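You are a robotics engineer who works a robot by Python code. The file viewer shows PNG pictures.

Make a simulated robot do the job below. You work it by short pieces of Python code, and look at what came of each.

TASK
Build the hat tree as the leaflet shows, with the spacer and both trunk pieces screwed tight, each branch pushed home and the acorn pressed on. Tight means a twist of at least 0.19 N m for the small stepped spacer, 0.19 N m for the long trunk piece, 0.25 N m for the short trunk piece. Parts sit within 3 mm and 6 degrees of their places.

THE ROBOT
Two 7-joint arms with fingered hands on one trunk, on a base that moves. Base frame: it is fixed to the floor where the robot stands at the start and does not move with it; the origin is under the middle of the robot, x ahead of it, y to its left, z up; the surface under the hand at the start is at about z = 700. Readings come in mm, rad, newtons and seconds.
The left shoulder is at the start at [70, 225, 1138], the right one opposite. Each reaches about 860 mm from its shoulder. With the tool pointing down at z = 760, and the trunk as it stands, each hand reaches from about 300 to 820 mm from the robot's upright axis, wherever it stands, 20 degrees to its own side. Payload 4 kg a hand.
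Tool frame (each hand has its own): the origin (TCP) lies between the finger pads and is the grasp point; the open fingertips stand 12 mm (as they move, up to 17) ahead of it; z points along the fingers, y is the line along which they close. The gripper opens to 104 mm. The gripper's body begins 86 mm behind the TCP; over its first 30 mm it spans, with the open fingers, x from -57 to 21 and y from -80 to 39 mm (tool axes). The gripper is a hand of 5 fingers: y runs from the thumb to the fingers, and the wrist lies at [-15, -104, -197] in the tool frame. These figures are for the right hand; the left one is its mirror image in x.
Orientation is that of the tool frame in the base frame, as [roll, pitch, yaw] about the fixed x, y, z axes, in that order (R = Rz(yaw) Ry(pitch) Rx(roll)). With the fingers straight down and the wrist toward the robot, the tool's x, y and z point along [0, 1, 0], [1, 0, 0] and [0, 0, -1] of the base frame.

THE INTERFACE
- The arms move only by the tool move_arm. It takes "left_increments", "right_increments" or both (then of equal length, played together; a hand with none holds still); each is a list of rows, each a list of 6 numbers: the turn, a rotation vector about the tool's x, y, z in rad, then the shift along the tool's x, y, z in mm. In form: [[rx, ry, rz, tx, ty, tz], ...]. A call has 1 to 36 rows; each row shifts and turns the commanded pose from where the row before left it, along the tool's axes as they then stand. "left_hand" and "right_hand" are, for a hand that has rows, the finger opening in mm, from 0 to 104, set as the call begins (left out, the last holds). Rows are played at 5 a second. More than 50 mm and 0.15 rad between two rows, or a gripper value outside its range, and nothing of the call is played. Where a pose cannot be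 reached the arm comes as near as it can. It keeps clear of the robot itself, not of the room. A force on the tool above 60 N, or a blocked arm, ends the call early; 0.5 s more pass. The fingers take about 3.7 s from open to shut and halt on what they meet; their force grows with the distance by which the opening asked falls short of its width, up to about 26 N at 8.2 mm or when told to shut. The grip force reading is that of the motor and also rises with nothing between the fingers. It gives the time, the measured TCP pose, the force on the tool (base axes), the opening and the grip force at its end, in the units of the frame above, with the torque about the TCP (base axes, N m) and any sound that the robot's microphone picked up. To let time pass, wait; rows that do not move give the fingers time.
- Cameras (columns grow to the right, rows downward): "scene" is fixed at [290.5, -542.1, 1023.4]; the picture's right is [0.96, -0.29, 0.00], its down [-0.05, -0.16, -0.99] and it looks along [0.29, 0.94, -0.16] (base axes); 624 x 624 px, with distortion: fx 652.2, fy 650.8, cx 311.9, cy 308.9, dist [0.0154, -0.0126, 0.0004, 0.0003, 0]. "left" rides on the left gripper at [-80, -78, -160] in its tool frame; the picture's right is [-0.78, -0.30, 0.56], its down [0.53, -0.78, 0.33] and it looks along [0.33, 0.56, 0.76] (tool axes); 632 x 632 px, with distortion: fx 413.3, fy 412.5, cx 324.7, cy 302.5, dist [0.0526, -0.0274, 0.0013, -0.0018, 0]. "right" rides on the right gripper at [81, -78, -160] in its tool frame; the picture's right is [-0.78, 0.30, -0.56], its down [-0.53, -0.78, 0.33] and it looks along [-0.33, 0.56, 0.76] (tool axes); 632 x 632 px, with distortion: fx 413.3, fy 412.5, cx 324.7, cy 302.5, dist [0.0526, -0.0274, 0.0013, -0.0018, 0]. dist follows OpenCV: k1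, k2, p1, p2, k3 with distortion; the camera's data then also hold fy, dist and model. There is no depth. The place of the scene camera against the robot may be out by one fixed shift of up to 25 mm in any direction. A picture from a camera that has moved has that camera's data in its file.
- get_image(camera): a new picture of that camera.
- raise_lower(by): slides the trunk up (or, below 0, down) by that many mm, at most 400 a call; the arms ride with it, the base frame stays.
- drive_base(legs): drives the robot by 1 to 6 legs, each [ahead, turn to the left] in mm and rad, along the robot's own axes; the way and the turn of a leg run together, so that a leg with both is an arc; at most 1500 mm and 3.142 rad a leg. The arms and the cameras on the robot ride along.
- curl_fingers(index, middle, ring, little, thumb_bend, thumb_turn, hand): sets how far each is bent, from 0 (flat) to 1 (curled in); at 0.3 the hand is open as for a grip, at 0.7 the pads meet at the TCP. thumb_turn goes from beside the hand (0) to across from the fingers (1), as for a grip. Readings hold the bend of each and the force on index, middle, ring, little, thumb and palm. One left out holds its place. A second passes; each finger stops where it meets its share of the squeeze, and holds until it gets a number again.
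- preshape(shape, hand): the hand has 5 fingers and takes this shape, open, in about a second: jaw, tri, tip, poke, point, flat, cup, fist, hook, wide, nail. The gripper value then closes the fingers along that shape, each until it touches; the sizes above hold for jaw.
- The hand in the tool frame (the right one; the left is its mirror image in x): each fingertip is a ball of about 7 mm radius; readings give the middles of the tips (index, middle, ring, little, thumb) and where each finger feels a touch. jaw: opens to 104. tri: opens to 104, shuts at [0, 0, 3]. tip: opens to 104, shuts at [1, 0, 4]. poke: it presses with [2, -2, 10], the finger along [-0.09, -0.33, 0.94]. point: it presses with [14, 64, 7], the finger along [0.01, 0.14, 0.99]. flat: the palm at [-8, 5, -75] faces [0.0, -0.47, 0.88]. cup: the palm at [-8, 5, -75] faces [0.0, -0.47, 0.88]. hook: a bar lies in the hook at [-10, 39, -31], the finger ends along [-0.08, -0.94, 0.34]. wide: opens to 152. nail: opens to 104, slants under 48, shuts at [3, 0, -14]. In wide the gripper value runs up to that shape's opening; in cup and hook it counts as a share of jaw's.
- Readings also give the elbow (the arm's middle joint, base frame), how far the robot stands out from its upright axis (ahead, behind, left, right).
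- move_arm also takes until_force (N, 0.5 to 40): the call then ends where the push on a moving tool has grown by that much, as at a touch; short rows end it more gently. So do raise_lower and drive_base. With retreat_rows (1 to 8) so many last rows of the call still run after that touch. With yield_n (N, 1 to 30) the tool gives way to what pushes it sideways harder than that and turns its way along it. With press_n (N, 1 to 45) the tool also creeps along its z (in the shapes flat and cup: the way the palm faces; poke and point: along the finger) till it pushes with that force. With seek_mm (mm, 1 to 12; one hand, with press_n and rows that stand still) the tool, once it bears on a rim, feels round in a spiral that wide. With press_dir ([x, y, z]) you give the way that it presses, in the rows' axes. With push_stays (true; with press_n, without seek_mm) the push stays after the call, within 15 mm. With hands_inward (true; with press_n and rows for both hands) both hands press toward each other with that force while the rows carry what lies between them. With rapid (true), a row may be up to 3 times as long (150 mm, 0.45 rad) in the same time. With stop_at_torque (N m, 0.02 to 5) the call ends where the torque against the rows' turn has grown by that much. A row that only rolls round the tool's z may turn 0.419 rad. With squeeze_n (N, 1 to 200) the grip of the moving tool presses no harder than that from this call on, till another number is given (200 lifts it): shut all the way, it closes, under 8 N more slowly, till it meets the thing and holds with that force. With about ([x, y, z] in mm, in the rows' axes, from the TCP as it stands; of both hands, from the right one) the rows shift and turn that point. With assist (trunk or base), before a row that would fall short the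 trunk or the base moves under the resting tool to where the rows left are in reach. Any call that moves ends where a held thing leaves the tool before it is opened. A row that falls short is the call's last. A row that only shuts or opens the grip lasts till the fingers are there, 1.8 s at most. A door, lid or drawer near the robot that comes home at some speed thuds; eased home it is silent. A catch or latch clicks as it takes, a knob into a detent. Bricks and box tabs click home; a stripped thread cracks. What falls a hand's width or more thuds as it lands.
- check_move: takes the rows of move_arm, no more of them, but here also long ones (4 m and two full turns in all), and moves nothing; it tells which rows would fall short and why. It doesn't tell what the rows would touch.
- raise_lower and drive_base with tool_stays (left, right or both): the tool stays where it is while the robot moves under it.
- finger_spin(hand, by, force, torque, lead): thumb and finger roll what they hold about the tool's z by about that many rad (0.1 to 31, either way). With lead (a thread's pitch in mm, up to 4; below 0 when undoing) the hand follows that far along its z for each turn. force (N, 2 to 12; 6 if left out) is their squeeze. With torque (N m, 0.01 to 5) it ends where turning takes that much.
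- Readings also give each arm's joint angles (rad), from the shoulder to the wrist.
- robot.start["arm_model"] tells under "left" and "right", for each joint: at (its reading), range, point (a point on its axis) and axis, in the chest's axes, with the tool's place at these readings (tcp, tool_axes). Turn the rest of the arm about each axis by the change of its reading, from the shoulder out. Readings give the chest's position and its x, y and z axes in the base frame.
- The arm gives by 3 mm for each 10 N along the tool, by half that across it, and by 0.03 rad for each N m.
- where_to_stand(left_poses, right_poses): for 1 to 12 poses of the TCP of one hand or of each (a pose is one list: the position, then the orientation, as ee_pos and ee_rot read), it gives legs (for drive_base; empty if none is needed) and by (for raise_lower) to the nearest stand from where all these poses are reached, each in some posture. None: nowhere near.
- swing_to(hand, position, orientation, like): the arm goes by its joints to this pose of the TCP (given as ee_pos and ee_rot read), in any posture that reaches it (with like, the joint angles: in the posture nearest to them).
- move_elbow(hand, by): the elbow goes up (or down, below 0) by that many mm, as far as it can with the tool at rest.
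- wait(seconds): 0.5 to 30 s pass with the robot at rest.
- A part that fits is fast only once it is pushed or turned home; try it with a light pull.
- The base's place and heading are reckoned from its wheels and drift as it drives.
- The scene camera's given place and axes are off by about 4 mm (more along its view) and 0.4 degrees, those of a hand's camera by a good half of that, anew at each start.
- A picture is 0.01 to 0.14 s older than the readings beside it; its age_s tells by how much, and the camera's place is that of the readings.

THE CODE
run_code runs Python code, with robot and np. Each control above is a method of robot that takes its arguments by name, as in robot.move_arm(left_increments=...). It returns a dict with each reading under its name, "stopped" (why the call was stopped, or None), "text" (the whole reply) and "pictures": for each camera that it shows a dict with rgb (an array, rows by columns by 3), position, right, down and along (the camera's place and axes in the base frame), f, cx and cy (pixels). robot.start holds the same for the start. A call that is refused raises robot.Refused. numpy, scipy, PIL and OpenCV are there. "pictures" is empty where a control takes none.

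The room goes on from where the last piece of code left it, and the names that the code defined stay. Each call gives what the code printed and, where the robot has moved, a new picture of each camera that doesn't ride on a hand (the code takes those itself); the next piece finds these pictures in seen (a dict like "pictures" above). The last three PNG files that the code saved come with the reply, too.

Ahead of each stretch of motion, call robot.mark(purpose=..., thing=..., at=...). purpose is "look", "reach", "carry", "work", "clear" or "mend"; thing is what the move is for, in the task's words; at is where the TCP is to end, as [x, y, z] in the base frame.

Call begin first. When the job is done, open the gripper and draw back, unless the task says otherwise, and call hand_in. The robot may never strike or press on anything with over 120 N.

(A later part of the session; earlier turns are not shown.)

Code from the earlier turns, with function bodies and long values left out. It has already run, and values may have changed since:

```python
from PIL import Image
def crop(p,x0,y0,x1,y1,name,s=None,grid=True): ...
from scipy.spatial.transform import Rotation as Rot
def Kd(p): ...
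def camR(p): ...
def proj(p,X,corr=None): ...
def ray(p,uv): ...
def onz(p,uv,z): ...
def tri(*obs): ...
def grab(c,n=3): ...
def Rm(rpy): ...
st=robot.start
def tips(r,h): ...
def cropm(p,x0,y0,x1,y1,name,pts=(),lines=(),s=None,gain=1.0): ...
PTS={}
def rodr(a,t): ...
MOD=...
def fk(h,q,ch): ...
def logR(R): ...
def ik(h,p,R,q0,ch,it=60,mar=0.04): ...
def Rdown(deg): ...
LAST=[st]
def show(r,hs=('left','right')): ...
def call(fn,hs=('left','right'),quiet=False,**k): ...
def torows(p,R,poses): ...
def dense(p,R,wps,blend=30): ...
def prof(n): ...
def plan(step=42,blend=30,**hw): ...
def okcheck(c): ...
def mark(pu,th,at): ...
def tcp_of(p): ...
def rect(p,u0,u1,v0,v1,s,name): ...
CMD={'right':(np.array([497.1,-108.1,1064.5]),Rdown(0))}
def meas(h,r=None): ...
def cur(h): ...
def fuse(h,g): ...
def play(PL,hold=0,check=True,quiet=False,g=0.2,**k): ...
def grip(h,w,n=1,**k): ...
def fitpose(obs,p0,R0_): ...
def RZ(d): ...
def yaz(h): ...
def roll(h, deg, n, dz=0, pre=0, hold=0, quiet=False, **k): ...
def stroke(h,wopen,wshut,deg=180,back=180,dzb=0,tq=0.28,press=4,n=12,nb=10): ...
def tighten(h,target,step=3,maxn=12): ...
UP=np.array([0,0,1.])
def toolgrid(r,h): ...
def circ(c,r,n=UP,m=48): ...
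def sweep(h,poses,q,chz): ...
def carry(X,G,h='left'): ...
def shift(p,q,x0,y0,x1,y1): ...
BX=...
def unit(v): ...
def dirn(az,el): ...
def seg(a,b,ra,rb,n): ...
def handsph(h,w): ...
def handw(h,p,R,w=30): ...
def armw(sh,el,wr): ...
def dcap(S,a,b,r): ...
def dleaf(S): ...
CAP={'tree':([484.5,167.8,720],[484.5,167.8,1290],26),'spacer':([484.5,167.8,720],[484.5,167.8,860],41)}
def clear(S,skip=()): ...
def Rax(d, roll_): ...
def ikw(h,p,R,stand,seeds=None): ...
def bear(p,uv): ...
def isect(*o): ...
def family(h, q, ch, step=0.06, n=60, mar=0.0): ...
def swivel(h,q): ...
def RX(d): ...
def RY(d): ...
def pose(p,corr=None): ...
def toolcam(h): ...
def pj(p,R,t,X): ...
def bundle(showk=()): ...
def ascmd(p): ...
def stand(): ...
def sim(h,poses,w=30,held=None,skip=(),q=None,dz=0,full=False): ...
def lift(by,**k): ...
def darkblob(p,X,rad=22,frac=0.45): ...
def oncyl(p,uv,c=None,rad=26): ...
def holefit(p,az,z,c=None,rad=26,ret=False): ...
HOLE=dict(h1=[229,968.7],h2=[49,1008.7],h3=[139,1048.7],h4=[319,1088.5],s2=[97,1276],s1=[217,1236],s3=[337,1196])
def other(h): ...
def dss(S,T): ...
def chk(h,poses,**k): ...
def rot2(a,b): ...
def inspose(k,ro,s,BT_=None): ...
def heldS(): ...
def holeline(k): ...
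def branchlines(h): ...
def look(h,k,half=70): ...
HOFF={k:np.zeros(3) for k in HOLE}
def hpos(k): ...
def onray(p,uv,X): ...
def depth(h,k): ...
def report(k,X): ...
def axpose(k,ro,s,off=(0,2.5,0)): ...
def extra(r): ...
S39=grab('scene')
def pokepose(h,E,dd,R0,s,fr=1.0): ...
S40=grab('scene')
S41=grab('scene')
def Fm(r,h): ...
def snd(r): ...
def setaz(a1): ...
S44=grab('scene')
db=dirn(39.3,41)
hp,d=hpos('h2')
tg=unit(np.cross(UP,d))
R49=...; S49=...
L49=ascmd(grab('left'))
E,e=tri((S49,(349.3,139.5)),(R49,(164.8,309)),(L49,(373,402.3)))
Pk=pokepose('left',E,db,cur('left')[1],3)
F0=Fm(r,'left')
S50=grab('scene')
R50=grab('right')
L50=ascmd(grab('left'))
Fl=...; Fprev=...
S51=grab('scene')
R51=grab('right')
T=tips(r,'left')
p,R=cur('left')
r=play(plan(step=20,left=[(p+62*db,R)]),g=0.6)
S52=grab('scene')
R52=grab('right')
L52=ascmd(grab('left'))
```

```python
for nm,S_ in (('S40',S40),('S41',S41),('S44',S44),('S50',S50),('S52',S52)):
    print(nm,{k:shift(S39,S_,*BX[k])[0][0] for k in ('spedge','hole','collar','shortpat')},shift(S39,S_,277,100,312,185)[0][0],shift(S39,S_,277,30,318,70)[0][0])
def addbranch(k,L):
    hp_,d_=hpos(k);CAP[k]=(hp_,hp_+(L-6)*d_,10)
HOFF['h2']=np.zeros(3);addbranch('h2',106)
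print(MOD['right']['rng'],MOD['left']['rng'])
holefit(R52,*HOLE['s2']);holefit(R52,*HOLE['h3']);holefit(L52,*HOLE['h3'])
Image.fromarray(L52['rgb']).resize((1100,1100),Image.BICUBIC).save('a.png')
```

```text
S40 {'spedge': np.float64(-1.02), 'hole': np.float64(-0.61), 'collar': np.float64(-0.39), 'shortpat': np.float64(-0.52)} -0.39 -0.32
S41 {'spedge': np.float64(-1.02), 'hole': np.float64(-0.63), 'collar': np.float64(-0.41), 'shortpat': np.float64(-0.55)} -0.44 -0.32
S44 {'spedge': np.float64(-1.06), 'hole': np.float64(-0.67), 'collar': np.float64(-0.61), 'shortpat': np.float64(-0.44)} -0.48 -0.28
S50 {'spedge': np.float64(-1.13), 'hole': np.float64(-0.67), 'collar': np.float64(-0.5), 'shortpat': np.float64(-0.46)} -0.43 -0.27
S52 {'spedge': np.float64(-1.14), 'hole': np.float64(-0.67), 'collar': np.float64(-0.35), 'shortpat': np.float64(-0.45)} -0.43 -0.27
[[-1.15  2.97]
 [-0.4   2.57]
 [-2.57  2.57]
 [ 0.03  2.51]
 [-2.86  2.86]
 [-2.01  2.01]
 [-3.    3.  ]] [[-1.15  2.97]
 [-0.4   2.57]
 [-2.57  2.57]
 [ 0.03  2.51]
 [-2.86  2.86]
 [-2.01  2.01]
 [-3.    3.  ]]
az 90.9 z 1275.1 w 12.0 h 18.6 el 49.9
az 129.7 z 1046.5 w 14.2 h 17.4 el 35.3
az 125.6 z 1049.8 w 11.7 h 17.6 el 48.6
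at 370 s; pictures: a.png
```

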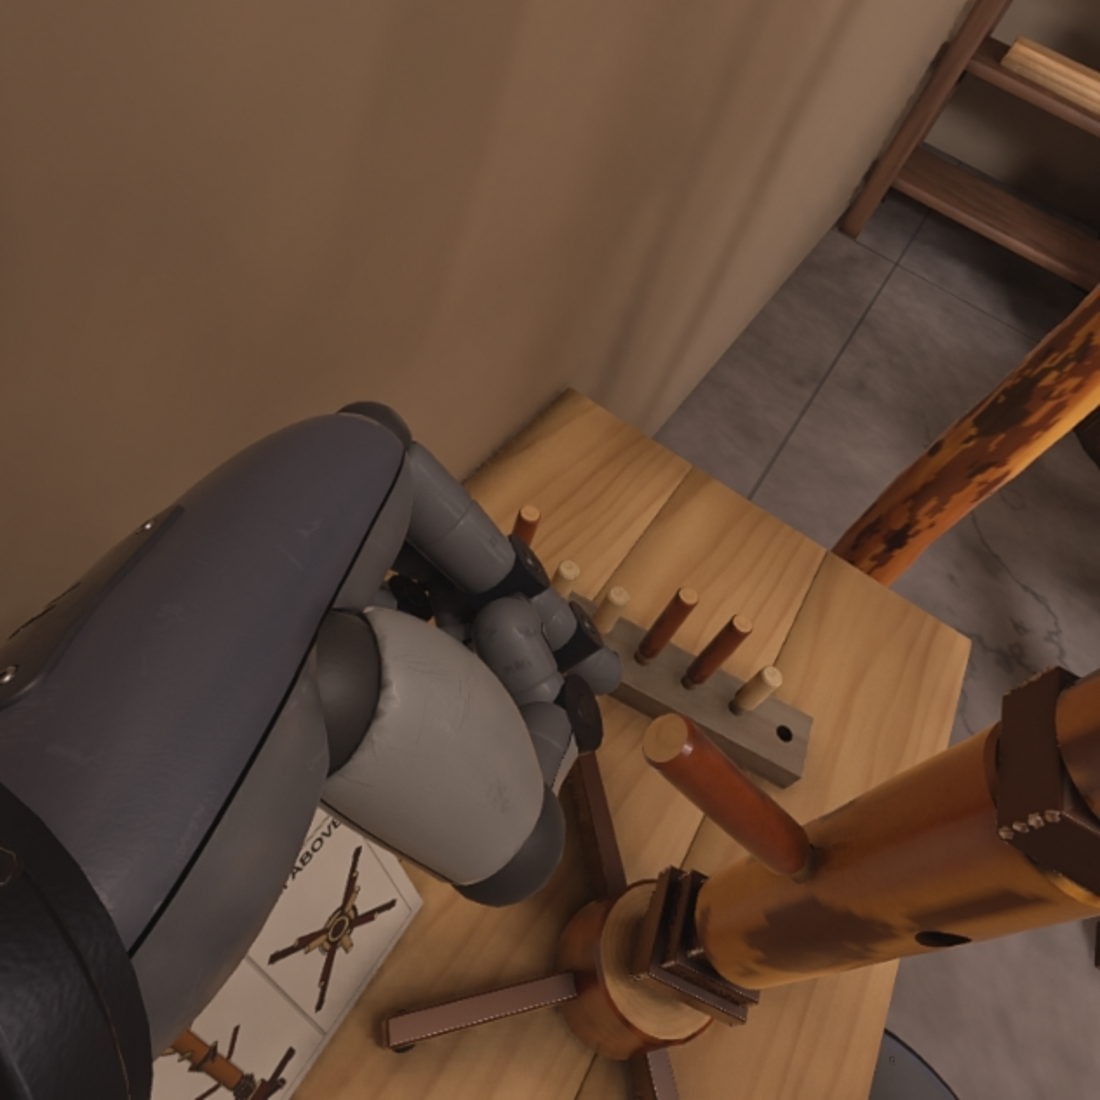

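```python
HOLE.update(s2=[90.6,1276],s1=[210.6,1236],s3=[330.6,1196])
o,M=stand();hd=np.degrees(np.arctan2(M[1,0],M[0,0]));print(o,hd,fk('right',LAST[0]['right_joint angles'],[0,0,0])[2]@M.T+o)
seeds=[LAST[0]['right_joint angles'],st['right_joint angles'],[1.3,0.5,-1.3,1.3,2.0,-1.2,0]]
for k,s_ in (('h3',78),('h1',78),('h4',78),('s2',42),('s1',42),('s3',42)):
    for chz in (1288,1430):
        out=[]
        for ro_ in range(-60,211,30):
            p_,R_=axpose(k,ro_,s_+25);q,e,mg,AW=ikw('right',p_,R_,(o[0],o[1],hd,chz),seeds)
            if e<2: out.append('%d:m%.2f a%d h%d'%(ro_,mg,clear(AW)[0],clear(handw('right',*axpose(k,ro_,s_),30))[0]))
        print(k,chz,' | '.join(out))
for k in ('b1','b2','b3','b4','b5','b6'):
    for chz in (1288,1350):
        out=[]
        for yw in range(-63,150,15):
            p_=PTS[k]-[0,0,26];R_=Rdown(yw);q,e,mg,AW=ikw('right',p_,R_,(o[0],o[1],hd,chz),seeds[1:])
            if e<2: out.append('%d:m%.2f h%d'%(yw,mg,clear(handw('right',p_,R_,32),skip=(k,))[0]))
        print(k,chz,' | '.join(out))
```

```text
[  59.7   10.8 1289.2] 19.293831902719734 [[ 176.82 -112.52 1289.3 ]
 [ 199.95 -178.59 1289.32]
 [ 280.03 -177.01 1347.44]
 [ 464.52 -153.67 1486.09]
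 [ 447.57  -54.47 1496.79]
 [ 379.67  145.04 1494.  ]
 [ 412.86  146.51 1450.26]]
h3 1288 60:m0.04 a-9 h29 | 90:m0.17 a4 h25 | 120:m0.21 a28 h29 | 150:m0.15 a51 h37
h3 1430 90:m0.17 a11 h25 | 120:m0.21 a29 h29 | 150:m0.16 a44 h37
h1 1288 -60:m0.09 a247 h33 | -30:m0.15 a234 h36 | 0:m0.20 a210 h43 | 30:m0.04 a178 h43 | 90:m0.16 a112 h31 | 120:m0.10 a95 h35
h1 1430 -60:m0.51 a218 h33 | -30:m0.53 a234 h36 | 0:m0.44 a210 h43 | 30:m0.26 a178 h43 | 60:m0.15 a137 h35 | 90:m0.34 a112 h31 | 120:m0.29 a85 h35 | 150:m0.27 a28 h43 | 180:m0.29 a19 h43 | 210:m0.34 a103 h36
h4 1288 -60:m0.71 a103 h33 | -30:m0.65 a42 h35 | 0:m0.49 a-20 h40 | 30:m0.46 a-11 h40 | 60:m0.56 a44 h35 | 90:m0.44 a88 h31 | 120:m0.30 a124 h35 | 150:m0.13 a153 h40
h4 1430 -60:m0.87 a66 h33 | -30:m0.81 a51 h35 | 0:m0.61 a22 h40 | 30:m0.52 a38 h40 | 60:m0.57 a70 h35 | 90:m0.55 a88 h31 | 120:m0.42 a122 h35 | 150:m0.21 a155 h40
s2 1288 120:m0.04 a133 h14
s2 1430 90:m0.18 a155 h12 | 120:m0.17 a165 h14 | 150:m0.06 a168 h20
s1 1288 90:m0.34 a180 h5 | 120:m0.40 a153 h9 | 150:m0.24 a107 h17 | 180:m0.06 a77 h18
s1 1430 -60:m0.05 a229 h6 | -30:m0.12 a222 h10 | 90:m0.30 a183 h5 | 120:m0.20 a141 h9 | 150:m0.06 a92 h17
s3 1288 -60:m0.38 a156 h6 | -30:m0.63 a105 h10 | 0:m0.75 a66 h18 | 30:m0.65 a78 h17 | 60:m0.47 a108 h9 | 90:m0.28 a152 h5 | 120:m0.05 a149 h9
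s3 1430 -60:m0.38 a145 h6 | -30:m0.70 a91 h10 | 0:m0.85 a67 h18 | 30:m0.75 a83 h17 | 60:m0.63 a98 h9 | 90:m0.43 a138 h5 | 120:m0.24 a155 h9
b1 1288 -63:m0.14 h24 | -48:m0.23 h18 | -33:m0.37 h9 | -18:m0.54 h0 | -3:m0.72 h-9 | 12:m0.70 h-16 | 27:m0.71 h-12 | 42:m0.75 h-16 | 57:m0.82 h-9 | 72:m0.90 h-13 | 87:m1.00 h-15 | 102:m1.07 h-13 | 117:m0.87 h-10 | 132:m0.70 h-8 | 147:m0.56 h-1
b1 1350 -63:m0.29 h24 | -48:m0.40 h18 | -33:m0.54 h9 | -18:m0.71 h0 | -3:m0.89 h-9 | 12:m0.91 h-16 | 27:m0.92 h-12 | 42:m0.96 h-16 | 57:m1.03 h-9 | 72:m1.11 h-13 | 87:m1.14 h-15 | 102:m1.06 h-13 | 117:m0.89 h-10 | 132:m0.73 h-8 | 147:m0.60 h-1
b2 1288 -63:m0.14 h26 | -48:m0.22 h20 | -33:m0.34 h13 | -18:m0.50 h4 | -3:m0.69 h-5 | 12:m0.72 h-11 | 27:m0.74 h-9 | 42:m0.78 h-15 | 57:m0.85 h-5 | 72:m0.94 h-4 | 87:m1.05 h1 | 102:m0.95 h4 | 117:m0.76 h6 | 132:m0.60 h9 | 147:m0.47 h14
b2 1350 -63:m0.26 h26 | -48:m0.35 h20 | -33:m0.48 h13 | -18:m0.64 h4 | -3:m0.83 h-5 | 12:m0.91 h-11 | 27:m0.92 h-9 | 42:m0.97 h-15 | 57:m1.04 h-5 | 72:m1.13 h-4 | 87:m1.10 h1 | 102:m0.99 h4 | 117:m0.80 h6 | 132:m0.64 h9 | 147:m0.51 h14
b3 1288 -63:m0.21 h7 | -48:m0.29 h9 | -33:m0.40 h14 | -18:m0.55 h12 | -3:m0.73 h5 | 12:m0.88 h-2 | 27:m0.90 h-7 | 42:m0.94 h-4 | 57:m1.02 h3 | 72:m1.12 h11 | 87:m1.07 h16 | 102:m0.87 h22 | 117:m0.69 h26 | 132:m0.53 h20 | 147:m0.40 h13
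b3 1350 -63:m0.35 h7 | -48:m0.43 h9 | -33:m0.55 h14 | -18:m0.70 h12 | -3:m0.88 h5 | 12:m0.99 h-2 | 27:m1.05 h-7 | 42:m1.09 h-4 | 57:m1.10 h3 | 72:m1.04 h11 | 87:m0.96 h16 | 102:m0.84 h22 | 117:m0.62 h26 | 132:m0.28 h20
b4 1288 -63:m0.41 h-11 | -48:m0.48 h-8 | -33:m0.58 h-2 | -18:m0.72 h3 | -3:m0.87 h-6 | 12:m0.93 h-11 | 27:m0.98 h-15 | 42:m1.01 h-15 | 57:m1.00 h-6 | 72:m0.93 h-4 | 87:m0.82 h1 | 102:m0.58 h4
b4 1350 -63:m0.22 h-11 | -48:m0.49 h-8 | -33:m0.60 h-2 | -18:m0.68 h3 | -3:m0.75 h-6 | 12:m0.81 h-11 | 27:m0.86 h-15 | 42:m0.90 h-15 | 57:m0.86 h-6 | 72:m0.69 h-4 | 87:m0.40 h1
b5 1288 -48:m0.48 h9 | -33:m0.59 h9 | -18:m0.68 h0 | -3:m0.76 h-9 | 12:m0.82 h-15 | 27:m0.87 h-13 | 42:m0.88 h-15 | 57:m0.84 h-9 | 72:m0.68 h-12 | 87:m0.33 h-16
b5 1350 -33:m0.38 h9 | -18:m0.54 h0 | -3:m0.63 h-9 | 12:m0.69 h-15 | 27:m0.73 h-13 | 42:m0.67 h-15 | 57:m0.49 h-9
b6 1288 -33:m0.50 h25 | -18:m0.61 h19 | -3:m0.69 h15 | 12:m0.76 h12 | 27:m0.80 h10 | 42:m0.79 h12 | 57:m0.68 h15 | 72:m0.38 h20
b6 1350 -18:m0.40 h19 | -3:m0.56 h15 | 12:m0.63 h12 | 27:m0.62 h10 | 42:m0.49 h12
at 370 s; pictures: none, as the robot has not moved
```

```python
def camaim(h,p,R0,tgt):
    c=np.array([-80,-78,-160.]) if h=='left' else np.array([81,-78,-160.]);a=unit(np.array([0.33 if h=='left' else -0.33,0.56,0.76]));R=R0
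    for i in range(20): R=rot2(R@a,np.array(tgt)-(p+R@c))@R
    return R
p,R=cur('left')
for pk in ([430,450,1060],[400,450,1040],[380,450,1000]):
    pk=np.array(pk,float);Rk=camaim('left',pk,R,[470,160,1060])
    PLl=plan(left=[(p+[-20,70,10],R),(pk,Rk)]);o_=chk('left',PLl['left'],w=104);print(pk+Rk@[-80,-78,-160],Rk@[0.53,-0.78,0.33],Rk@[-0.78,-0.30,0.56])
pr,Rr=cur('right')
for b,yw in (('b3',110),('b2',-45),('b6',20)):
    G=PTS[b]-[0,0,28]
    W=[(pr+[0,0,45],Rr),(np.array([560,0,1320.]),Rdown(0.3*yw)),(G+[0,-25,170],Rdown(yw)),(G+[0,0,50],Rdown(yw))]
    PLr=plan(right=W);print(b);o_=sim('right',PLr['right'][3:],w=58)
```

```text
left 11 rows: err 86.8 margin 0.00 hand (58, 'h2') arm (115, 'leaf') held (999, '') elbow [ 236.  476. 1140.] sw 66 [ 0.99  0.54 -0.9   0.33  2.64 -1.94 -0.57]
  other arm 166
   left hand would fall short: row 9, 10, 11 (row 9: joint 5, 6 at its end (1 is at the shoulder); short by 20.0 mm and 0.087 rad; the last pose is in reach with the trunk moved by -250.0 mm; with assist the robot looks for a place from which the rows are in reach)
[ 446.19  639.55 1103.51] [-0.63  0.05 -0.78] [-0.79 -0.1   0.62]
left 11 rows: err 115.5 margin 0.00 hand (59, 'h2') arm (117, 'leaf') held (999, '') elbow [ 247.  460. 1131.] sw -114 [ 0.97  0.47 -0.85  0.11  2.62 -2.01 -0.76]
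  other arm 166
   left hand would fall short: row 10, 11 (row 10: joint 5, 6 at its end (1 is at the shoulder); short by 19.0 mm and 0.087 rad; the last pose is in reach with the trunk moved by -150.0 mm; with assist the robot looks for a place from which the rows are in reach)
[ 393.64  642.22 1073.06] [-0.57 -0.06 -0.82] [-0.82 -0.14  0.57]
left 12 rows: err 93.5 margin 0.00 hand (58, 'h2') arm (125, 'leaf') held (999, '') elbow [ 195.  469. 1091.] sw 62 [ 0.76  0.55 -0.68  0.34  2.65 -1.94 -0.78]
  other arm 166
   left hand would fall short: row 10, 11, 12 (row 10: joint 5, 6 at its end (1 is at the shoulder); short by 17.0 mm and 0.07 rad; the last pose is in reach with the trunk moved by -150.0 mm; with assist the robot looks for a place from which the rows are in reach)
[ 358.07  643.68 1009.65] [-0.5  -0.19 -0.85] [-0.85 -0.14  0.52]
b3
right 18 rows: err 0.0 margin 0.36 hand (25, 'b3') arm (-1, 'rsb') held (999, '') elbow [ 492. -290. 1181.] sw 94 [ 1.14  0.71 -1.58  1.17  2.07 -0.98 -1.43]
b2
right 16 rows: err 0.0 margin 0.25 hand (25, 'b2') arm (64, 'tree') held (999, '') elbow [ 529. -193. 1263.] sw 119 [ 1.53  0.42 -2.27  1.69  1.02 -1.41  2.63]
b6
right 17 rows: err 0.0 margin 0.28 hand (25, 'b6') arm (67, 'rs') held (999, '') elbow [ 520. -206. 1212.] sw 107 [ 1.34  0.47 -1.93  1.11  0.91 -0.64  1.13]
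at 370 s; pictures: scene
```

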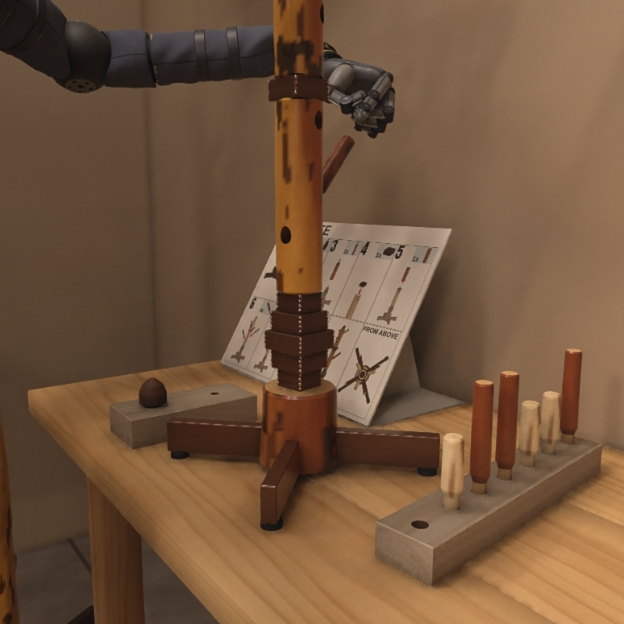

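```python
p,R=cur('left');o,M=stand();rng=np.random.default_rng(0);res=[]
RS=np.vstack([handw('right',*axpose('h3',135,s),30) for s in (78,130,170)]+[handw('right',*axpose('s2',110,s),30) for s in (42,90)])
for i in range(400):
    pk=np.array([rng.uniform(380,600),rng.uniform(330,480),rng.uniform(950,1200)])
    Rk=camaim('left',pk,R@RZ(rng.uniform(-40,40)),np.array([485,166,1040])+rng.normal(0,1,3)*[60,0,50])
    q,e,mg=ik('left',M.T@(pk-o),M.T@Rk,LAST[0]['left_joint angles'],[0,0,0],it=30)
    if e>1 or mg<0.45: continue
    Hs=handw('left',pk,Rk,30);dd=min(dss(Hs,RS),dss(Hs+[0,0,70,0],RS))
    c=pk+Rk@[-80,-78,-160];a=Rk@unit(np.array([.33,.56,.76]));ang=np.degrees(np.arccos(unit(hpos('h3')[0]-c)@a))
    if dd>75 and clear(Hs)[0]>60: res.append((ang,pk,Rk,mg,dd,np.degrees(Rot.from_matrix(R.T@Rk).magnitude())))
res.sort(key=lambda x:x[0]+0.1*x[5])
for x in res[:8]: print(round(x[0]),x[1].round(),x[2][:,2],x[2][:,1],round(x[3],2),round(x[4]),round(x[5]))
G=PTS['b3']-[0,0,28];yw=80
for mid in ([560,0,1320.],[590,40,1330.],[620,40,1300]):
    W=[(pr+[0,0,45],Rr),(np.array(mid),Rdown(0.25*yw)),(G+[0,0,170],Rdown(yw)),(G+[0,0,60],Rdown(yw))]
    PLr=plan(right=W);o_=sim('right',PLr['right'][1:],w=58,full=mid[0]==590)
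```

```text
right 18 rows: err 0.0 margin 0.28 hand (16, 'tree') arm (3, 'rsb') held (999, '') elbow [ 483. -329. 1210.] sw 101 [ 1.24  0.85 -1.76  1.47  1.82 -0.55 -0.69]
[ 492.21  155.46 1334.65] e0 m0.28 (14, 'tree') (192, 'tree') (999, '') [ 453. -170. 1501.] [ 2.29  0.29 -1.58  1.77  1.64 -1.73  1.69]
[ 514.92  128.64 1338.35] e0 m0.32 (25, 'tree') (175, 'rsb2') (999, '') [ 461. -205. 1491.] [ 2.28  0.4  -1.58  1.81  1.62 -1.69  1.56]
[ 541.65   97.09 1335.38] e0 m0.37 (54, 'tree') (140, 'rsb2') (999, '') [ 467. -244. 1474.] [ 2.25  0.53 -1.58  1.85  1.58 -1.64  1.41]
[ 568.37   65.54 1332.41] e0 m0.42 (92, 'tree') (112, 'rs') (999, '') [ 468. -280. 1454.] [ 2.22  0.65 -1.58  1.86  1.56 -1.59  1.25]
[ 589.     42.3  1317.83] e0 m0.49 (122, 'tree') (90, 'rs') (999, '') [ 468. -308. 1433.] [ 2.17  0.75 -1.58  1.88  1.54 -1.52  1.1 ]
[ 598.24   34.59 1281.63] e0 m0.58 (131, 'tree') (75, 'rs') (999, '') [ 471. -327. 1407.] [ 2.09  0.83 -1.59  1.94  1.5  -1.41  0.98]
[ 605.17   30.04 1241.01] e0 m0.54 (115, 'tree') (64, 'rs') (999, '') [ 472. -343. 1382.] [ 2.01  0.89 -1.62  1.98  1.46 -1.29  0.86]
[ 612.09   25.49 1200.39] e0 m0.52 (106, 'tree') (57, 'rs') (999, '') [ 471. -355. 1359.] [ 1.92  0.95 -1.64  1.99  1.43 -1.17  0.71]
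[ 619.01   20.95 1159.77] e0 m0.53 (109, 'tree') (53, 'rs') (999, '') [ 469. -364. 1338.] [ 1.83  0.98 -1.67  1.98  1.43 -1.05  0.54]
[ 625.93   16.4  1119.15] e0 m0.57 (125, 'tree') (41, 'rsb') (999, '') [ 469. -369. 1320.] [ 1.74  1.01 -1.7   1.94  1.45 -0.94  0.35]
[ 632.86   11.85 1078.53] e0 m0.63 (146, 'tree') (25, 'rsb') (999, '') [ 470. -369. 1303.] [ 1.66  1.01 -1.72  1.88  1.51 -0.84  0.13]
[ 639.78    7.31 1037.91] e0 m0.72 (156, 'collar') (13, 'rsb') (999, '') [ 473. -365. 1286.] [ 1.57  1.   -1.73  1.8   1.61 -0.77 -0.13]
[646.25   3.06 997.23] e0 m0.82 (143, 'b3') (5, 'rsb') (999, '') [ 477. -358. 1267.] [ 1.48  0.97 -1.73  1.69  1.73 -0.73 -0.4 ]
[649.05   1.22 956.11] e0 m0.83 (104, 'b3') (2, 'rsb') (999, '') [ 480. -349. 1248.] [ 1.39  0.93 -1.73  1.61  1.78 -0.68 -0.55]
[649.1    1.19 914.66] e0 m0.82 (65, 'b3') (5, 'rsb') (999, '') [ 482. -341. 1229.] [ 1.31  0.9  -1.75  1.55  1.79 -0.61 -0.61]
[649.1    1.19 885.64] e0 m0.82 (41, 'b3') (11, 'rsb') (999, '') [ 483. -333. 1215.] [ 1.25  0.87 -1.75  1.49  1.8  -0.57 -0.66]
[649.1    1.19 873.2 ] e0 m0.82 (32, 'b3') (15, 'rsb') (999, '') [ 483. -330. 1208.] [ 1.23  0.85 -1.74  1.47  1.81 -0.56 -0.69]
right 17 rows: err 0.0 margin 0.28 hand (14, 'tree') arm (2, 'rsb') held (999, '') elbow [ 483. -330. 1208.] sw 101 [ 1.23  0.85 -1.74  1.47  1.81 -0.56 -0.69]
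right 17 rows: err 0.0 margin 0.28 hand (12, 'tree') arm (3, 'rsb') held (999, '') elbow [ 483. -329. 1210.] sw 101 [ 1.24  0.85 -1.76  1.47  1.82 -0.55 -0.69]
at 370 s; pictures: none, as the robot has not moved
```

```python
res=[]
for i in range(700):
    pk=np.array([rng.uniform(300,560),rng.uniform(330,520),rng.uniform(850,1150)])
    Rk=camaim('left',pk,R@RZ(rng.uniform(-70,70)),np.array([520,200,980])+rng.normal(0,1,3)*[70,40,60])
    q,e,mg=ik('left',M.T@(pk-o),M.T@Rk,LAST[0]['left_joint angles'],[0,0,0],it=30)
    if e>1 or mg<0.35: continue
    Hs=handw('left',pk+[0,0,60],Rk,30);dd=min(dss(Hs,RS),dss(Hs+[0,0,60,0],RS))
    c=pk+[0,0,60]+Rk@[-80,-78,-160];a=Rk@unit(np.array([.33,.56,.76]));ang=np.degrees(np.arccos(unit(hpos('h3')[0]-c)@a))
    if dd>65 and clear(Hs)[0]>50: res.append((ang,pk,Rk,mg,dd,np.degrees(Rot.from_matrix(R.T@Rk).magnitude()),q))
res.sort(key=lambda x:x[0]+0.1*x[5])
for x in res[:10]: print(round(x[0]),x[1].round(),x[2][:,2],x[2][:,1],round(x[3],2),round(x[4]),round(x[5]),x[6])
sv=dict(CMD);CMD['right']=(pr+[0,0,60],Rr)
for b,yw in (('b3',-28),('b3',75),('b2',-40),('b6',0),('b6',30)):
    G=PTS[b]-[0,0,28]
    W=[(np.array([600,60,1330.]),Rdown(0.25*yw)),(G+[0,0,170],Rdown(yw)),(G+[0,0,60],Rdown(yw)),(G,Rdown(yw))]
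    PLr=plan(right=W);print(b,yw);o_=sim('right',PLr['right'],w=32,dz=60,skip=(b,))
CMD.update(sv)
```

```text
5 [ 416.  437. 1113.] [-0.31 -0.95 -0.03] [ 0.91 -0.29 -0.3 ] 0.36 68 42 [ 0.7   1.   -0.67  1.23  2.5  -1.56  0.19]
5 [ 334.  475. 1122.] [-0.07 -0.47 -0.88] [ 0.42 -0.81  0.4 ] 0.39 78 54 [ 0.75  1.31 -0.67  1.52  2.47 -1.61 -1.2 ]
8 [349. 430. 979.] [-0.11 -0.82 -0.55] [ 0.64 -0.49  0.6 ] 0.36 70 42 [ 0.36  0.94 -0.49  1.19  2.5  -1.63 -1.21]
9 [ 462.  422. 1137.] [-0.25 -0.96  0.11] [ 0.85 -0.27 -0.45] 0.4 73 53 [ 0.8   0.91 -0.69  1.18  2.46 -1.53  0.47]
13 [ 440.  439. 1110.] [-0.29 -0.9  -0.32] [ 0.96 -0.28 -0.09] 0.48 76 22 [ 0.79  0.98 -0.69  1.23  2.38 -1.5  -0.06]
14 [ 319.  485. 1144.] [-0.25 -0.55 -0.8 ] [ 0.84 -0.54  0.11] 0.41 96 19 [ 0.87  1.46 -0.82  1.6   2.45 -1.47 -0.63]
15 [ 487.  389. 1094.] [-0.38 -0.6  -0.71] [ 0.72 -0.67  0.18] 0.38 72 25 [ 1.05  0.75 -0.85  1.12  2.18 -1.62 -0.59]
13 [ 459.  482. 1117.] [-0.09 -0.99  0.1 ] [ 0.87 -0.13 -0.48] 0.41 121 57 [ 0.76  0.95 -0.64  1.06  2.45 -1.52  0.44]
16 [ 406.  456. 1062.] [-0.18 -0.68 -0.71] [ 0.8  -0.53  0.3 ] 0.51 76 24 [ 0.7   1.06 -0.66  1.31  2.35 -1.48 -0.77]
17 [ 474.  467. 1143.] [-0.29 -0.9  -0.34] [ 0.95 -0.31 -0.01] 0.35 118 21 [ 0.98  0.85 -0.69  0.96  2.32 -1.66 -0.13]
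b3 -28
right 19 rows: err 0.0 margin 0.30 hand (14, 'b4') arm (64, 'tree') held (999, '') elbow [ 509. -177. 1232.] sw 116 [ 1.23  0.36 -2.19  1.31  0.72 -1.16  2.34]
b3 75
right 19 rows: err 0.0 margin 0.31 hand (11, 'b4') arm (35, 'rsb') held (999, '') elbow [ 473. -289. 1199.] sw 102 [ 0.99  0.69 -1.71  1.16  1.94 -0.39 -0.9 ]
b2 -40
right 19 rows: err 0.0 margin 0.29 hand (16, 'b3') arm (58, 'tree') held (999, '') elbow [ 510. -179. 1235.] sw 116 [ 1.24  0.37 -2.23  1.42  0.8  -1.29  2.57]
b6 0
right 19 rows: err 0.0 margin 0.30 hand (13, 'b5') arm (100, 'tree') held (999, '') elbow [ 489. -121. 1199.] sw 112 [ 1.12  0.18 -2.03  0.63  0.86 -0.63  1.49]
b6 30
right 19 rows: err 0.0 margin 0.30 hand (9, 'b5') arm (87, 'rs') held (999, '') elbow [ 493. -152. 1197.] sw 110 [ 1.1   0.27 -1.95  0.63  1.28 -0.3   0.58]
at 370 s; pictures: none, as the robot has not moved
```

```python
Lpark=(np.array([400,465,1095.]),res[8][2])
mark('work','short trunk piece',pr)
r=tighten('right',0.34,step=2.5,maxn=4)
S53=grab('scene');print({k:shift(S52,S53,*BX[k])[0] for k in BX})
mark('clear','short trunk piece',pr+[0,0,60])
r=grip('right',62,n=1)
r=lift(60)
S54=grab('scene');print({k:shift(S53,S54,*BX[k])[0] for k in BX});a1=holefit(S54,*HOLE['h1'])[0]
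R54=grab('right');holefit(R54,*HOLE['s2']);Image.fromarray(R54['rgb']).resize((1100,1100),Image.BICUBIC).save('a.png')
```

```text
0.7 [0.04, -0.05, 0.21] [1.6, -0.3, 0.2] [13.4, 13.8, 0.1, 0.0, 25.6, 0.1] None []
-1.9 [0.03, -0.02, 0.36] [0.1, 0.5, 0.6] [12.3, 12.4, 0.0, 0.0, 24.5, 0.0] None []
{'foot': array([-0.01, -0.02]), 'footL': array([0.01, 0.01]), 'hub': array([ 0.  , -0.02]), 'spedge': array([-0.38, -0.12]), 'hole': array([-0.06, -0.04]), 'collar': array([0.14, 0.05]), 'shortpat': array([-0.12, -0.04])}
t 372.8 stopped: None
  right [483.9, 165.2, 1298.4] z [0.003, 0.001, -1.0] yaz -2.3 F [-0.8, -0.4, -0.2] T [-0.02, 0.01, -0.01] open 62.2 grip 0.2 ff [0.0, 0.0, 0.0, 0.0, 0.1, 0.1]
   {'left_mean force': [0.25, -0.06, -0.24], 'right_mean force': [0.45, 0.31, -0.59], "right joints allow a turn about the tool's z of": [1.396, -3.491]}
   meas-cmd [-1.24  1.39  1.79] [-0.06 -0.1  -0.38]
t 374.1 stopped: None
  left [590.8, 258.8, 1164.1] z [-0.317, -0.702, -0.638] yaz -22.0 F [-0.7, 0.2, 0.4] T [-0.03, 0.0, -0.02] open 0.1 grip 0.1 ff [0.0, 0.1, 0.0, 0.1, 0.1, 0.0]
  right [483.5, 164.6, 1357.3] z [0.003, 0.001, -1.0] yaz -2.3 F [-0.4, -0.2, -1.0] T [0.0, 0.03, -0.01] open 62.2 grip 0.1 ff [0.0, 0.0, 0.1, 0.1, 0.1, 0.0]
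   meas-cmd right [-1.64  0.79  0.69]
   meas-cmd left [-0.46  1.53  0.1 ]
{'foot': array([-0.01,  0.01]), 'footL': array([-0.03,  0.04]), 'hub': array([ 0.01, -0.01]), 'spedge': array([0.02, 0.04]), 'hole': array([-0.  , -0.01]), 'collar': array([-0.09,  0.09]), 'shortpat': array([-0.16, -0.09])}
az 219.3 z 968.7 w 13.8 h 18.8 el 42.9
az 84.9 z 1273.8 w 14.4 h 17.5 el 34.8
at 374 s; pictures: scene, a.png
```

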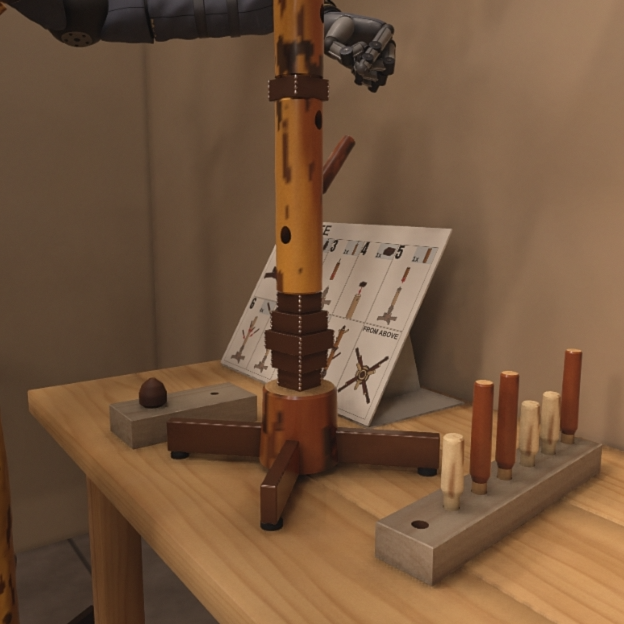

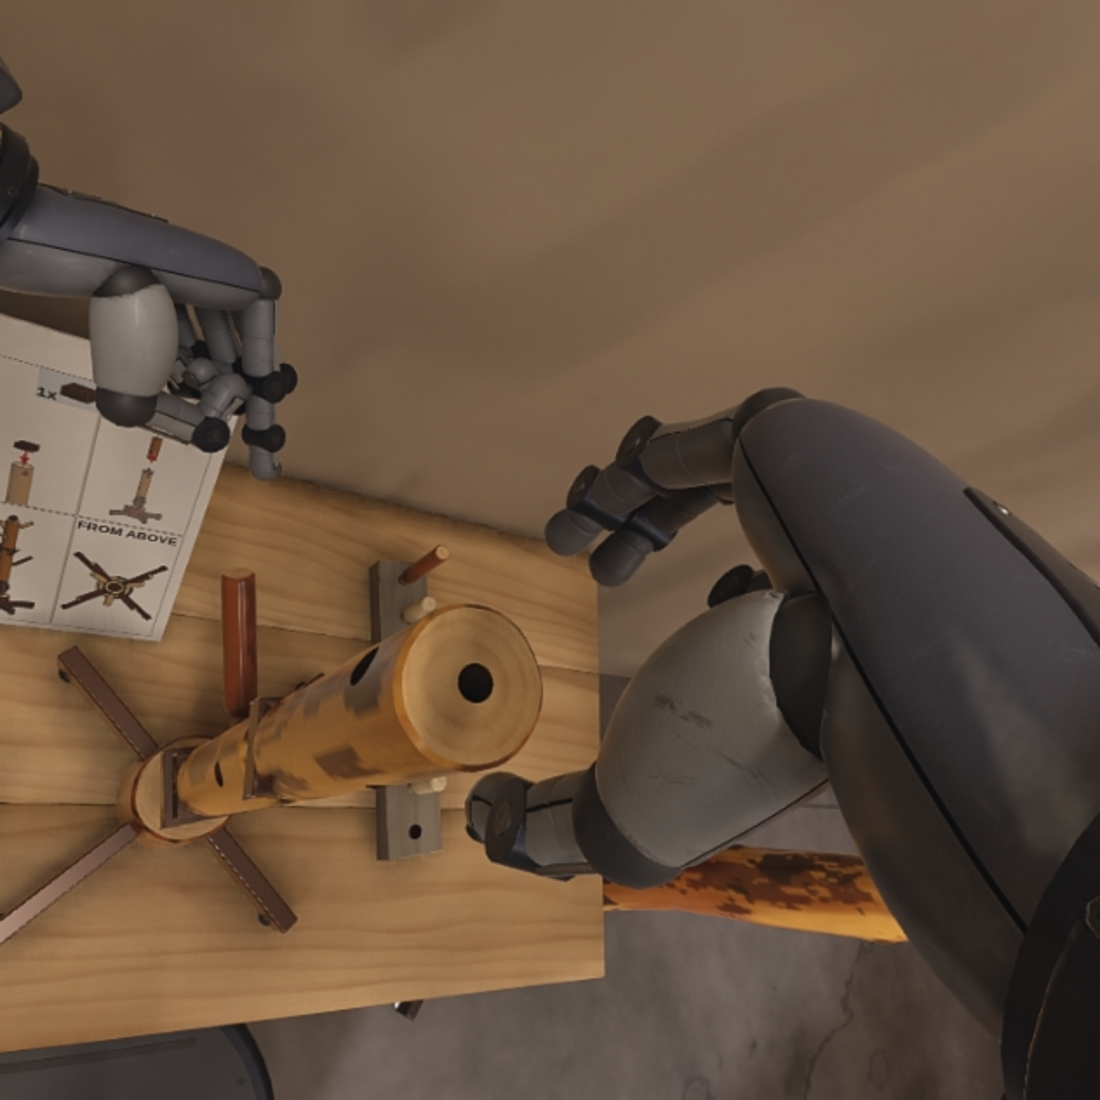

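```python
SREF=S54;setaz(219.3)
OFFG=np.array([0.5,1.5,0])
def gpose(b,yw,depth_): R=Rdown(yw);return PTS[b]-[0,0,depth_]-R@OFFG,R
G=gpose('b6',20,26);pr,Rr=cur('right');p,R=cur('left')
PL=plan(blend=60,right=[(np.array([600,75,1345.]),Rdown(5)),(G[0]+[0,0,170],G[1]),(G[0]+[0,0,55],G[1])],left=[(p+[-30,80,0],R),Lpark])
chk('right',PL['right'],w=50);chk('left',PL['left'],w=20)
mark('reach','dark branch',G[0])
r=play(PL,right_hand=34,g=0.5);print(r['right_elbow'],r['left_elbow'],r['right_joint angles'])
def prelook(b):
    Ph=ascmd(grab('right'));Ps=grab('scene')
    for P_,n,hf in ((Ph,'a.png',60),(Ps,'b.png',30)):
        u=proj(P_,PTS[b]);cropm(P_,u[0]-hf,u[1]-hf,u[0]+hf,u[1]+hf,n,[PTS[b]],[circ(PTS[b],7.8,UP)],gain=1.3,s=int(420/hf));print(u)
    return Ph,Ps
Ph,Ps=prelook('b6');L55=grab('left');Image.fromarray(L55['rgb']).resize((1000,1000),Image.BICUBIC).save('c.png')
```

```text
right 18 rows: err 0.0 margin 0.30 hand (26, 'b6') arm (102, 'rs') held (999, '') elbow [ 513. -181. 1246.] sw 112 [ 1.26  0.38 -2.02  0.95  0.91 -0.52  1.18]
  other arm 104
   every row is in reach
left 18 rows: err 0.0 margin 0.37 hand (76, 'h2') arm (97, 'ls') held (999, '') elbow [  74.  560. 1249.] sw 83 [ 0.82  1.11 -0.95  1.25  2.49 -1.43 -0.92]
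  other arm 162
   every row is in reach
t 378.1 stopped: None
  right [768.4, 62.6, 871.5] z [-0.006, -0.004, -1.0] yaz 19.5 F [0.2, -0.7, 0.1] T [-0.02, -0.01, -0.04] open 33.4 grip 0.1 ff [0.1, 0.0, 0.1, 0.1, 0.1, 0.0]
  left [401.6, 465.0, 1096.3] z [-0.186, -0.682, -0.708] yaz -33.7 F [-0.1, 0.8, 0.2] T [-0.01, 0.01, 0.0] open 0.1 grip 0.1 ff [0.0, 0.1, 0.0, 0.0, 0.0, 0.1]
   {"left joints allow a turn about the tool's z of": [0.698, -3.491], "right joints allow a turn about the tool's z of": [1.047, -0.175]}
   meas-cmd [-2.82 -0.07  1.42] [-0.24  0.32 -0.51]
   meas-cmd [1.6 0.  1.3] [ 0.01  0.02 -0.21]
[514.2, -183.8, 1245.3] [76.6, 559.5, 1246.8] [1.267, 0.389, -2.012, 0.976, 0.887, -0.539, 1.203]
[290.98 382.32]
[573.42 349.99]
at 378 s; pictures: scene, a.png, b.png, c.png
```

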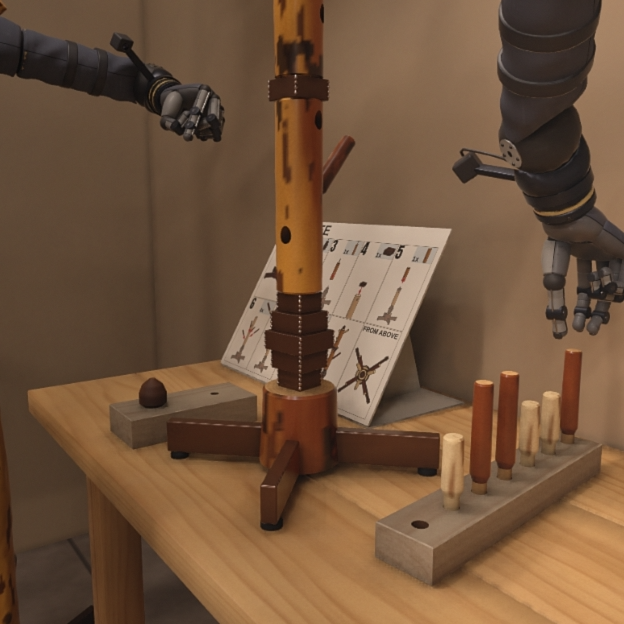

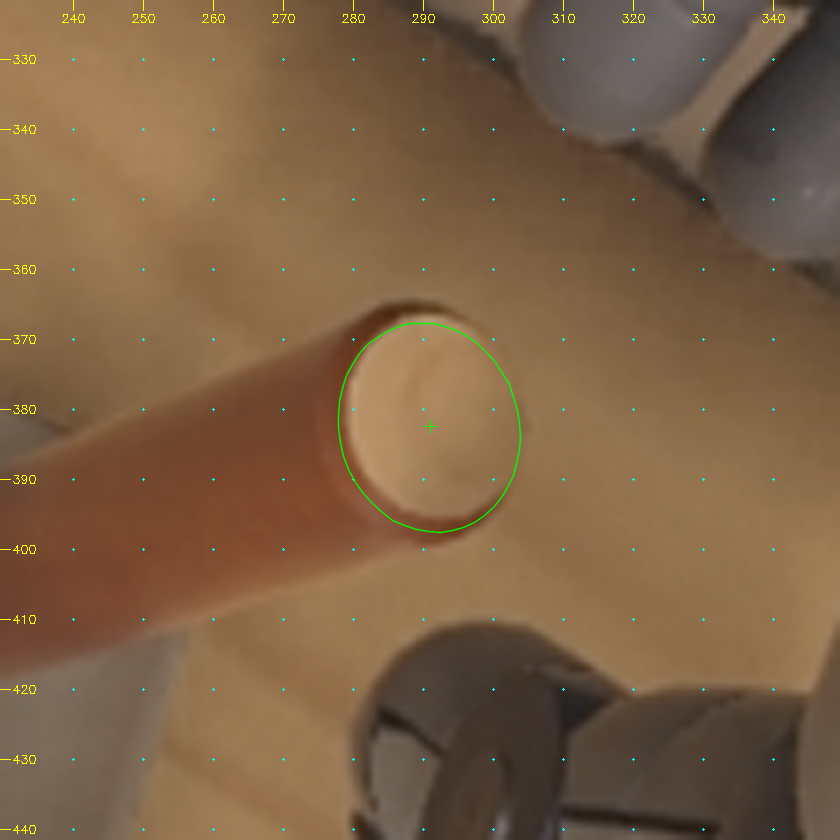

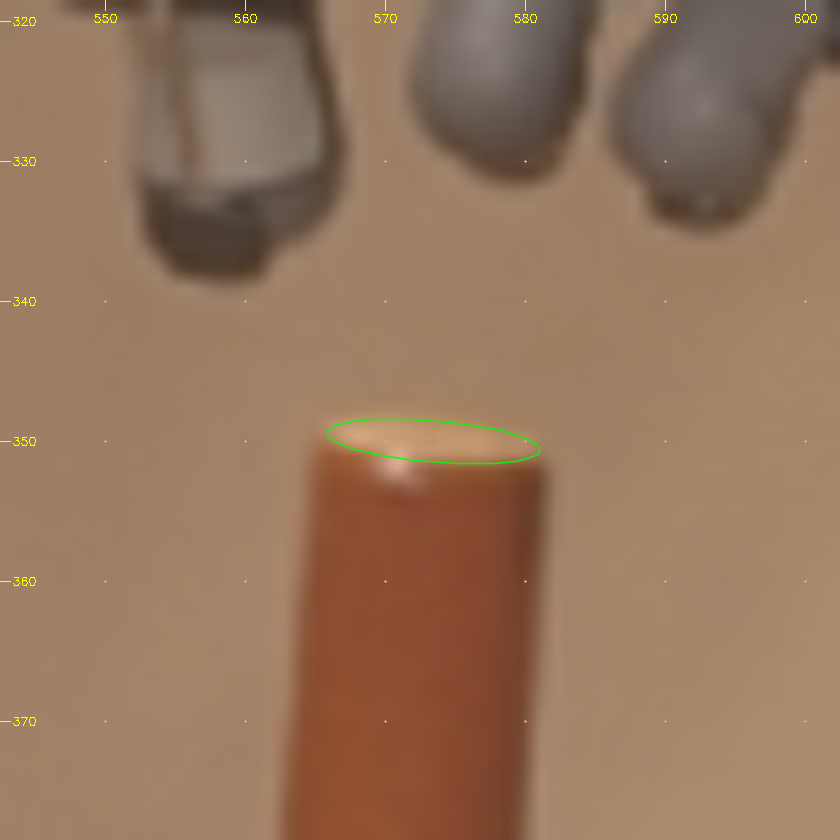

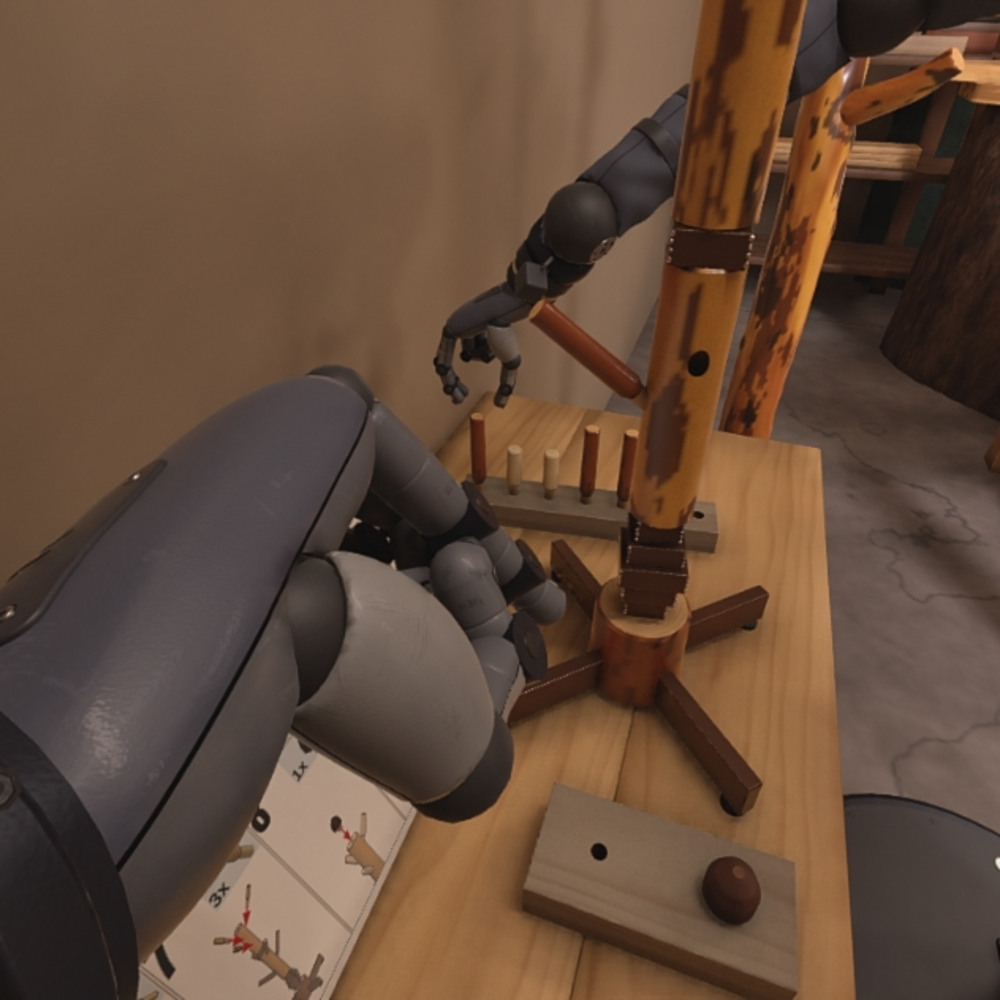

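```python
print(holefit(L55,*HOLE['h3'])[:2])
mark('reach','dark branch',G[0])
r=play(plan(step=16,right=[G]),until_force=6) if False else play(plan(step=16,right=[G]))
r=grip('right',5,n=3);print(r['right_fingertips'])
p,R=cur('right');BT=[R.T@(PTS['b6']-p),R.T@(PTS['b6']-[0,0,133.5]-p)];print(BT)
if r['right_opening']>8 and r['right_grip_force']>8:
    mark('carry','dark branch',hpos('h3')[0]+80*hpos('h3')[1])
    r=play(plan(step=16,right=[(p+[0,0,50],R)]));print(r['right_fingertips'])
Ph=ascmd(grab('right'));Ps=grab('scene');ln=branchlines('right')
cropm(Ph,170,320,380,470,'a.png',[],ln,gain=1.4);u=proj(Ps,cur('right')[0]-[0,0,45]);cropm(Ps,u[0]-50,u[1]-90,u[0]+50,u[1]+90,'b.png',[],ln,gain=1.3,s=6)
```

```text
az 125.1 z 1049.9 w 13.8 h 17.8 el 39.0
(np.float64(125.12037219509266), np.float64(1049.854669205254))
t 379.6 stopped: None
  right [771.2, 61.6, 814.1] z [0.004, 0.002, -1.0] yaz 20.1 F [1.4, -0.7, -0.5] T [-0.03, 0.02, 0.0] open 33.4 grip 0.0 ff [0.0, 0.0, 0.1, 0.0, 0.0, 0.1]
   {"right joints allow a turn about the tool's z of": [0.698, 0.0]}
   meas-cmd [-0.02 -1.07 -0.98] [ 0.09 -0.25  0.07]
t 381.0 stopped: None
  right [771.3, 61.4, 814.0] z [0.005, -0.0, -1.0] yaz 20.1 F [-0.2, 0.2, -0.3] T [0.0, -0.05, 0.03] open 13.4 grip 18.6 ff [10.8, 7.9, 0.0, 0.0, 14.7, 0.0]
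   {'left_mean force': [0.1, 0.12, -0.09], 'right_mean force': [0.11, -0.13, -0.25], 'right_touch': [[6.8, 11.5, 3.5], [-6.0, 7.6, 5.5], None, None, [-0.4, -6.1, 2.4]], "right joints allow a turn about the tool's z of": [0.698, 0.0]}
   meas-cmd [ 0.08 -1.06 -0.88] [-0.04 -0.24  0.05]
[[9.1, 14.6, 3.7], [-9.9, 10.0, 1.0], [-24.8, -7.4, -63.4], [-36.6, -8.3, -66.8], [0.5, -10.6, 1.4]]
[array([  0.7 ,   1.6 , -26.19]), array([  0.7 ,   1.48, 107.31])]
t 383.1 stopped: None
  right [772.7, 60.9, 864.5] z [0.002, 0.001, -1.0] yaz 20.1 F [-0.5, -0.5, -0.7] T [0.0, 0.01, -0.02] open 13.0 grip 17.7 ff [9.5, 7.0, 0.0, 0.1, 14.3, 0.0]
   {'right_touch': [[6.7, 10.9, 3.3], [-5.9, 7.8, 4.2], None, None, [-0.2, -5.7, 1.5]], "right joints allow a turn about the tool's z of": [1.047, -0.175]}
   meas-cmd [ 1.48 -1.56 -0.38] [ 0.03 -0.09  0.05]
[[9.8, 15.2, 4.1], [-9.0, 11.7, 2.9], [-24.7, -5.4, -66.1], [-36.9, -5.9, -70.8], [0.5, -10.6, 1.4]]
at 383 s; pictures: scene, a.png, b.png
```

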